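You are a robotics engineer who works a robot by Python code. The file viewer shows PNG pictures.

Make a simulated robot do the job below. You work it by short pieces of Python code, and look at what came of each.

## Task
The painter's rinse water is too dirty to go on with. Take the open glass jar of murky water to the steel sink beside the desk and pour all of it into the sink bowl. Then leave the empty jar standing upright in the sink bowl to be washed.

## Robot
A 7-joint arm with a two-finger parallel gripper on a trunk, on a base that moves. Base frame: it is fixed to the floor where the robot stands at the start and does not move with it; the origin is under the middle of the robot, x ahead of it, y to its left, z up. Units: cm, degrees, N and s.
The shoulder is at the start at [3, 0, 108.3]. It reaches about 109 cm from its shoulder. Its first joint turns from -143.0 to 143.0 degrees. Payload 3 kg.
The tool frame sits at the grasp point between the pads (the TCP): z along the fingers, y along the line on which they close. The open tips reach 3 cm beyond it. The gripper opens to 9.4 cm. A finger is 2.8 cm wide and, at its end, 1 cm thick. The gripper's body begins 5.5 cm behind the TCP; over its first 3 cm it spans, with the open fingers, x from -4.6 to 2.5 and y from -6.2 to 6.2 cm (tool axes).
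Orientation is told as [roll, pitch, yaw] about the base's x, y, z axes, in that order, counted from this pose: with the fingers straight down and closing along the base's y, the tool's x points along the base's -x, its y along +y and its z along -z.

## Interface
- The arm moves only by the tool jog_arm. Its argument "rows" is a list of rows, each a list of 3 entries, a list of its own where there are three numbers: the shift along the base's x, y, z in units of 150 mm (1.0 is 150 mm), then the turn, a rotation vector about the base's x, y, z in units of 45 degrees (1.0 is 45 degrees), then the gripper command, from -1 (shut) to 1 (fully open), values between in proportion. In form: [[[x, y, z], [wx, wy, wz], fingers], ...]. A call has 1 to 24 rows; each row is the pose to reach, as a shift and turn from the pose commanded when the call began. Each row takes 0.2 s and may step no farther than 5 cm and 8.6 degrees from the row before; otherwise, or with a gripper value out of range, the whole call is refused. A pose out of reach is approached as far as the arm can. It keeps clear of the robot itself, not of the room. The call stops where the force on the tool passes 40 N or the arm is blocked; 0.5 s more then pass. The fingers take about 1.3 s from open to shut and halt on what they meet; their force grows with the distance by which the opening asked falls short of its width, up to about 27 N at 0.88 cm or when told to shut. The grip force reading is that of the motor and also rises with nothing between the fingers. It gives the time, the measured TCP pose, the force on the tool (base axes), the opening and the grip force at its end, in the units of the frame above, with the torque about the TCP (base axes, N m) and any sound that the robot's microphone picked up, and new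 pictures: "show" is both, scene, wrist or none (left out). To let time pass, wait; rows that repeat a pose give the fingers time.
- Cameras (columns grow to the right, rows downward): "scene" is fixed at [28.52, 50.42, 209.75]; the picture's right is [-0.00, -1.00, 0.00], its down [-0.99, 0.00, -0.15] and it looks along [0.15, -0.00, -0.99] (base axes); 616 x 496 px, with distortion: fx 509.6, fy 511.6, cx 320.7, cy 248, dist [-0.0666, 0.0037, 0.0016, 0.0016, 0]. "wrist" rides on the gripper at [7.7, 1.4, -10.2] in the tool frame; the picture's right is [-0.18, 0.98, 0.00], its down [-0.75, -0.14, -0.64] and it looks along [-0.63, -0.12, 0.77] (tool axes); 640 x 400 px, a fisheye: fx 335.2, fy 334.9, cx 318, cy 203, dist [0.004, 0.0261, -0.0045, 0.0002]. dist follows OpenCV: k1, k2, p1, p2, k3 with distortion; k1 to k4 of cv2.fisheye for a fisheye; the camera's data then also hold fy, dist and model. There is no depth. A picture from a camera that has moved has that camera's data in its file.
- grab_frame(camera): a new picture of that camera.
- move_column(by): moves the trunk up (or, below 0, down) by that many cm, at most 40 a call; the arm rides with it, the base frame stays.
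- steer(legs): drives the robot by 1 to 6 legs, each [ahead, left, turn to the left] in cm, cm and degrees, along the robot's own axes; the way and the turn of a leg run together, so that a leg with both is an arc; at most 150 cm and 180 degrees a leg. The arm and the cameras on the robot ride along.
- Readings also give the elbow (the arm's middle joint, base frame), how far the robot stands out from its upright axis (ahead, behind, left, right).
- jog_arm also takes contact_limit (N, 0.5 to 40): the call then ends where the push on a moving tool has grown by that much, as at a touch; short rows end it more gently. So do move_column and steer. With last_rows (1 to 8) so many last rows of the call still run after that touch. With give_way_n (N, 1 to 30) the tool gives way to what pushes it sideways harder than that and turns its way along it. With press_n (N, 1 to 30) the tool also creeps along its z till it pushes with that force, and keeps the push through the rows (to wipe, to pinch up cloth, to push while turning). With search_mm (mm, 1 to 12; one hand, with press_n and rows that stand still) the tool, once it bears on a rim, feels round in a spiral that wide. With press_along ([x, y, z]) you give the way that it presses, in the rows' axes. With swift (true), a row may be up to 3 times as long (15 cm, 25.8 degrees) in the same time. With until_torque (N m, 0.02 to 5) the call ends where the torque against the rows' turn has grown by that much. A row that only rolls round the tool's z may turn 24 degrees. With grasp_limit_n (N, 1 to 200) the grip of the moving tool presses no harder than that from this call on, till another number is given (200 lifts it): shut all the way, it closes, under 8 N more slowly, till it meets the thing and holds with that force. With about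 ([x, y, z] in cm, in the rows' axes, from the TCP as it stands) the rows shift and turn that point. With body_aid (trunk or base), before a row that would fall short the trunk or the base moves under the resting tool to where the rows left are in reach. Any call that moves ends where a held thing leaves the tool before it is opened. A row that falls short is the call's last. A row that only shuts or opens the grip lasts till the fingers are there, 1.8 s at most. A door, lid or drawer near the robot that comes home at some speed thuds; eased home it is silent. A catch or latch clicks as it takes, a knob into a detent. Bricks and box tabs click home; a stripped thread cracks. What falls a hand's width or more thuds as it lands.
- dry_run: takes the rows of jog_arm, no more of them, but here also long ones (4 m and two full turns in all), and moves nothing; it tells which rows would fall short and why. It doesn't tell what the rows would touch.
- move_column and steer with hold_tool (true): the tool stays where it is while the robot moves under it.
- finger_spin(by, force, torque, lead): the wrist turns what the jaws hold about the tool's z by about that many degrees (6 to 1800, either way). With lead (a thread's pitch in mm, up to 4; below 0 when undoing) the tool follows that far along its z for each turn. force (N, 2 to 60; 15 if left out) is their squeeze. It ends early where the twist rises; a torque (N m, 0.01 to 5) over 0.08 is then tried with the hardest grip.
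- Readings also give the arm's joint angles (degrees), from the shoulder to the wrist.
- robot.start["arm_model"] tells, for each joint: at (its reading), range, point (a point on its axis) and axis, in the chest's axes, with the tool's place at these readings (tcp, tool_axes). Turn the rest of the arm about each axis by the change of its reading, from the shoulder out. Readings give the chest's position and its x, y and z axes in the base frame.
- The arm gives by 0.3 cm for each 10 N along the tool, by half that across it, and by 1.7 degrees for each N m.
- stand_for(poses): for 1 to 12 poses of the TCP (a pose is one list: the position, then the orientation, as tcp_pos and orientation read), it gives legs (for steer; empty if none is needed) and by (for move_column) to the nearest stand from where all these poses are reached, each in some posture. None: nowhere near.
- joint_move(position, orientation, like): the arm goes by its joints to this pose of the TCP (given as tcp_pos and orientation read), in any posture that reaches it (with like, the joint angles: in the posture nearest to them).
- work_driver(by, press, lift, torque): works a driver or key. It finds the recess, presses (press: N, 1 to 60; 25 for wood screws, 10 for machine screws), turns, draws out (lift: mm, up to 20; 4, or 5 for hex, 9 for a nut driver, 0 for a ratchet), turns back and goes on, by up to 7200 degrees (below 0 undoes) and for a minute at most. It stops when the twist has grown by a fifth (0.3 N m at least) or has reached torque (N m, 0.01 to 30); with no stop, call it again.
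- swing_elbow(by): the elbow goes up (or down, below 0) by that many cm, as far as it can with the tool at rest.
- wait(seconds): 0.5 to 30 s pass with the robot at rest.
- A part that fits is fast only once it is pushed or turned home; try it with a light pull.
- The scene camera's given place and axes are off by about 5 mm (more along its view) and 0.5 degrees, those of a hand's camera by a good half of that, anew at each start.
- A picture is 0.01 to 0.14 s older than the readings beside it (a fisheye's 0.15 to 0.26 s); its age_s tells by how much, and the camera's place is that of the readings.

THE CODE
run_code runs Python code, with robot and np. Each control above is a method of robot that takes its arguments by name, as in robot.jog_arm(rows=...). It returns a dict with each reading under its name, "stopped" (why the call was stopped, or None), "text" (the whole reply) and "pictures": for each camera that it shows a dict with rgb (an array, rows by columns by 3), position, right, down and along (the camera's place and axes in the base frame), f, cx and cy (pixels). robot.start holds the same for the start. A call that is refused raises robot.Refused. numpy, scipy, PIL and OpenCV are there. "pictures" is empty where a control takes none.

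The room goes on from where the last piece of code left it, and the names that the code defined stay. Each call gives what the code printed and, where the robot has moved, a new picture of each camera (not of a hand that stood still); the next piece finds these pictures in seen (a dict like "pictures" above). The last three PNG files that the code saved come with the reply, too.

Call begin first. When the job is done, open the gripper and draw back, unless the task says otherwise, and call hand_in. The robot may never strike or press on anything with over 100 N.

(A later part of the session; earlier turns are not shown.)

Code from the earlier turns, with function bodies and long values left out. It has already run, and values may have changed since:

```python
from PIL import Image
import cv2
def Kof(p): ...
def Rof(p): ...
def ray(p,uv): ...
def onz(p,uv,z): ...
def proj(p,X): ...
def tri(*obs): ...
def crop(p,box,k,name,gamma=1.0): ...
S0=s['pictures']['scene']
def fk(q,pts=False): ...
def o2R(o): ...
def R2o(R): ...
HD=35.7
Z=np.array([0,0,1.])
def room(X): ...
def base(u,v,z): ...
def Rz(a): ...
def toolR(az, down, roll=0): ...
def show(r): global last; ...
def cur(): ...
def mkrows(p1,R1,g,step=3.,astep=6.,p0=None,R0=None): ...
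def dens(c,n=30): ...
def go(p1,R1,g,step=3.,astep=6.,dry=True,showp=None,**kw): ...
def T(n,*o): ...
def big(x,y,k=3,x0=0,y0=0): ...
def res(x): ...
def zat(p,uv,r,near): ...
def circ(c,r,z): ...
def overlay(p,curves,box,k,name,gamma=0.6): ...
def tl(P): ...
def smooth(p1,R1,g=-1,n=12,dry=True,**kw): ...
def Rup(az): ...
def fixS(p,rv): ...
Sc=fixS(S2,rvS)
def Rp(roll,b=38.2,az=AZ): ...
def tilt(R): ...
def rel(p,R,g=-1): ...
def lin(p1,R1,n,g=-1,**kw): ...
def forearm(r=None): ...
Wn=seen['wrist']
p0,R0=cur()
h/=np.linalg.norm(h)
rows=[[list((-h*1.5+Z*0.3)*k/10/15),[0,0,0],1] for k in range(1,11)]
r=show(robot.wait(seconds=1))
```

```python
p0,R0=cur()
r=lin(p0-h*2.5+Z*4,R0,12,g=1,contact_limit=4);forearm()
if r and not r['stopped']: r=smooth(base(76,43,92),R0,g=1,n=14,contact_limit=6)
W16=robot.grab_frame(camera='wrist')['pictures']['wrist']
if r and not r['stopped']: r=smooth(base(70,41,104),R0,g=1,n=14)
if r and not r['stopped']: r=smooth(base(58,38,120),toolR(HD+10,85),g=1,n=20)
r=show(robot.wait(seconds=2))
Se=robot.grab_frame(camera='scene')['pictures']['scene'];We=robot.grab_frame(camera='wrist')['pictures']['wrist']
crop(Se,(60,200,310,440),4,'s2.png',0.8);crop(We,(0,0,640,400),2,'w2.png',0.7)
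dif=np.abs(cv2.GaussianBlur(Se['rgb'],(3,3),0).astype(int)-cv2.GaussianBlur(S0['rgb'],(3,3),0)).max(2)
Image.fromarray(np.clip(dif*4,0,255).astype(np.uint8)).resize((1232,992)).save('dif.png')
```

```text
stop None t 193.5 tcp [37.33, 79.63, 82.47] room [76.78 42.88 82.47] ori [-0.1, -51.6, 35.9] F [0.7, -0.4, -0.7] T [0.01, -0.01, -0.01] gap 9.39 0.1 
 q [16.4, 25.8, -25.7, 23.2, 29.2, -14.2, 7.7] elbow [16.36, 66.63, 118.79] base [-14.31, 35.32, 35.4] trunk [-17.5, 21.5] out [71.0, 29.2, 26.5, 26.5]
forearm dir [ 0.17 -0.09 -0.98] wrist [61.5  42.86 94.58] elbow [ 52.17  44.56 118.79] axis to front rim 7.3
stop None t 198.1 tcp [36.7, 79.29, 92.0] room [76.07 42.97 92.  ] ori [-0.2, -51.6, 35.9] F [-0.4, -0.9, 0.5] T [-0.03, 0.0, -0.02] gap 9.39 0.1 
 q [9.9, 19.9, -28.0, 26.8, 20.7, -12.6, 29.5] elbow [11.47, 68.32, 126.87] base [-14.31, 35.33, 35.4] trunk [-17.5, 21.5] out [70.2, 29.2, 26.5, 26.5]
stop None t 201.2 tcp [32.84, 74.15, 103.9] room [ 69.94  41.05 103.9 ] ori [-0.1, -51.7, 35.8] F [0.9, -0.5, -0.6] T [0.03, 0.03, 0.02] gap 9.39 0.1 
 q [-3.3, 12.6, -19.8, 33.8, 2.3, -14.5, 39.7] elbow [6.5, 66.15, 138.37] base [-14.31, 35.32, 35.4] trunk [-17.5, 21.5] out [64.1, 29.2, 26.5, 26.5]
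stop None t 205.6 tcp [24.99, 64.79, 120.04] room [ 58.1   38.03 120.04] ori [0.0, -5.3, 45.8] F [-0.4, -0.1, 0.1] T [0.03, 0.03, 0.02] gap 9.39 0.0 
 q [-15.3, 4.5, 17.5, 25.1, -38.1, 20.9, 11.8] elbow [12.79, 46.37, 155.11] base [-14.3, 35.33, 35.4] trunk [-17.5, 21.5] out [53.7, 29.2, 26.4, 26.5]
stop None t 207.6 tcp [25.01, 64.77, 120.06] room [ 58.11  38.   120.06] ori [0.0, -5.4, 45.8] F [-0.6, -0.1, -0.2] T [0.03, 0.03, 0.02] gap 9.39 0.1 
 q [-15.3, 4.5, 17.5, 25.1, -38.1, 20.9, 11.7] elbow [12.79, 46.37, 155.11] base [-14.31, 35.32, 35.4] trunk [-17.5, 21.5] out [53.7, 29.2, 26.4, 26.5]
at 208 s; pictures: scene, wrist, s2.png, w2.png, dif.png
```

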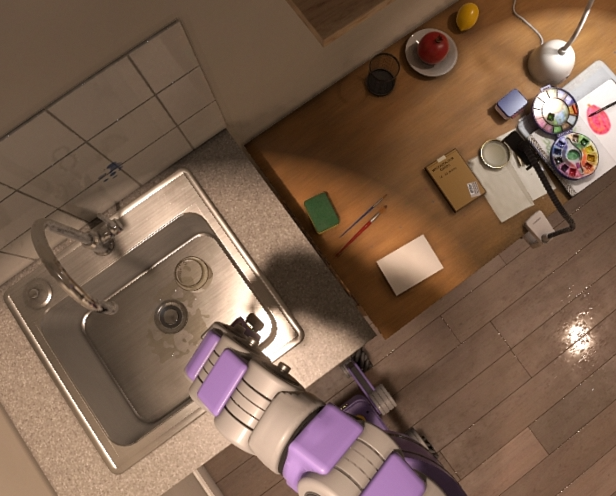

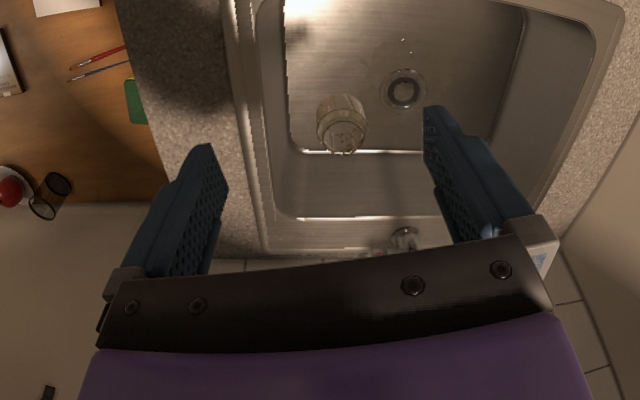

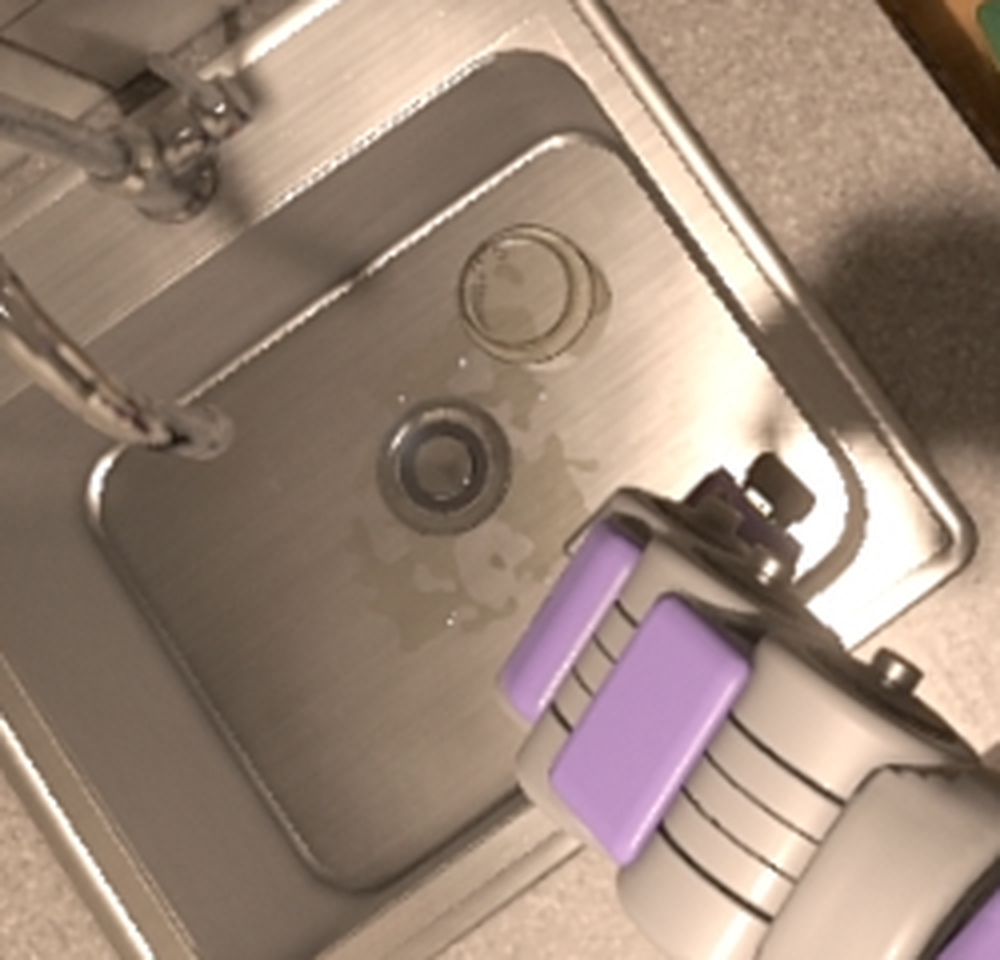

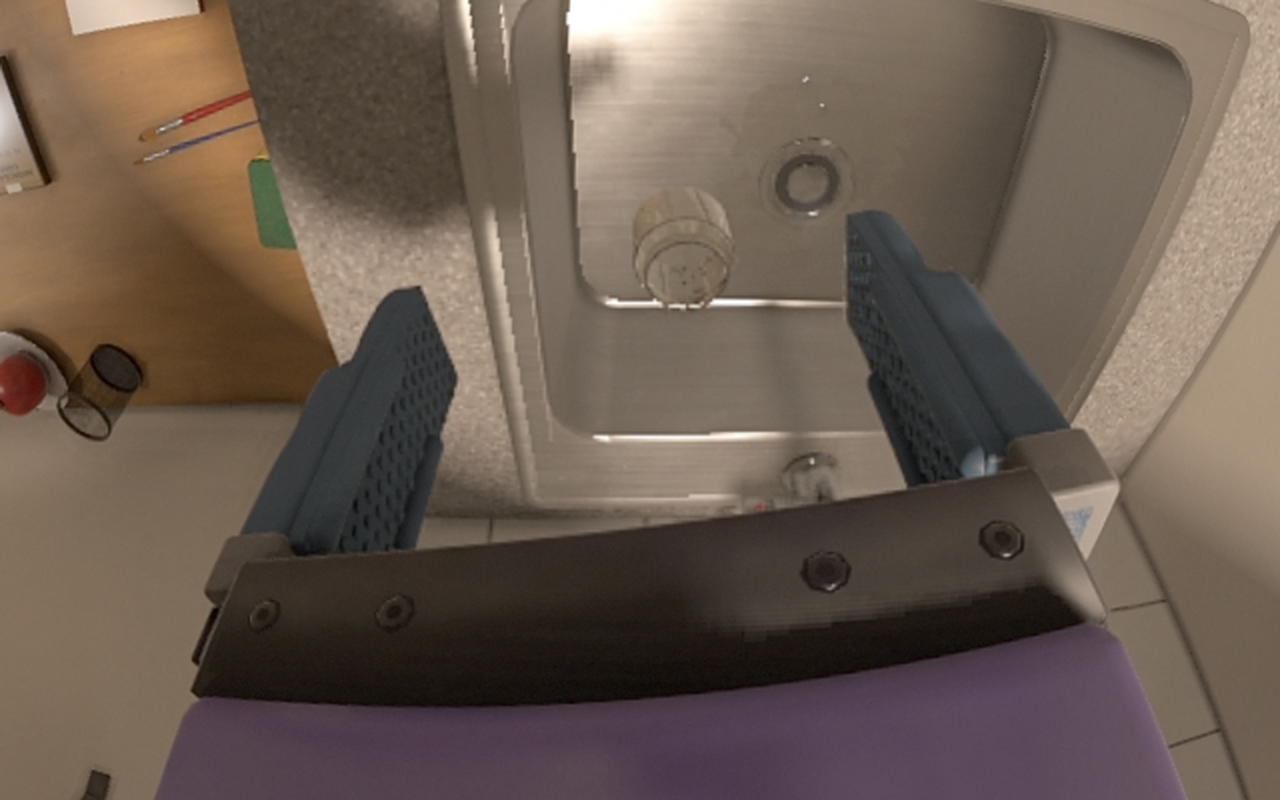

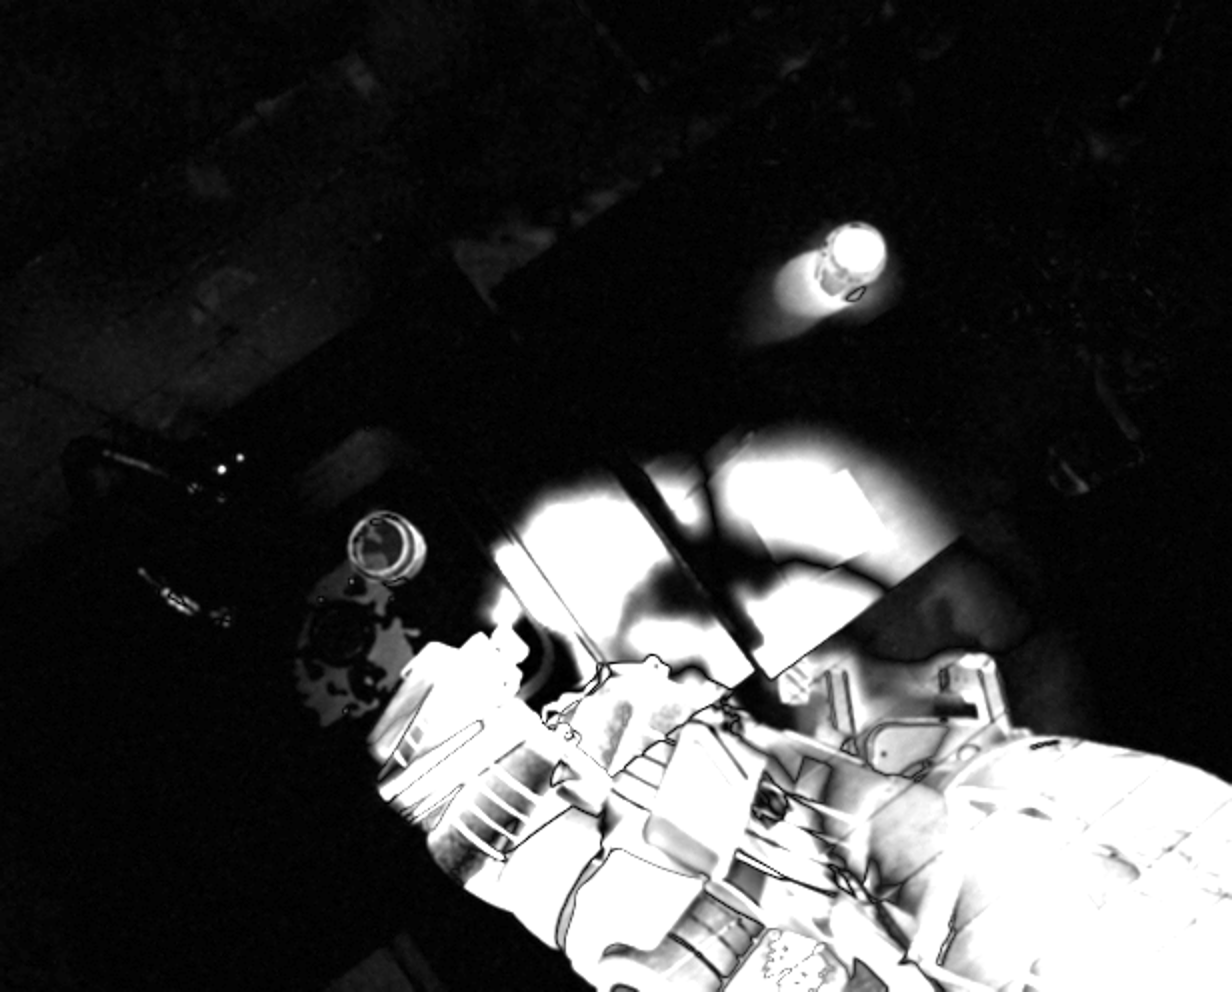

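Request:
hand_in()

```text
Handed in.
```

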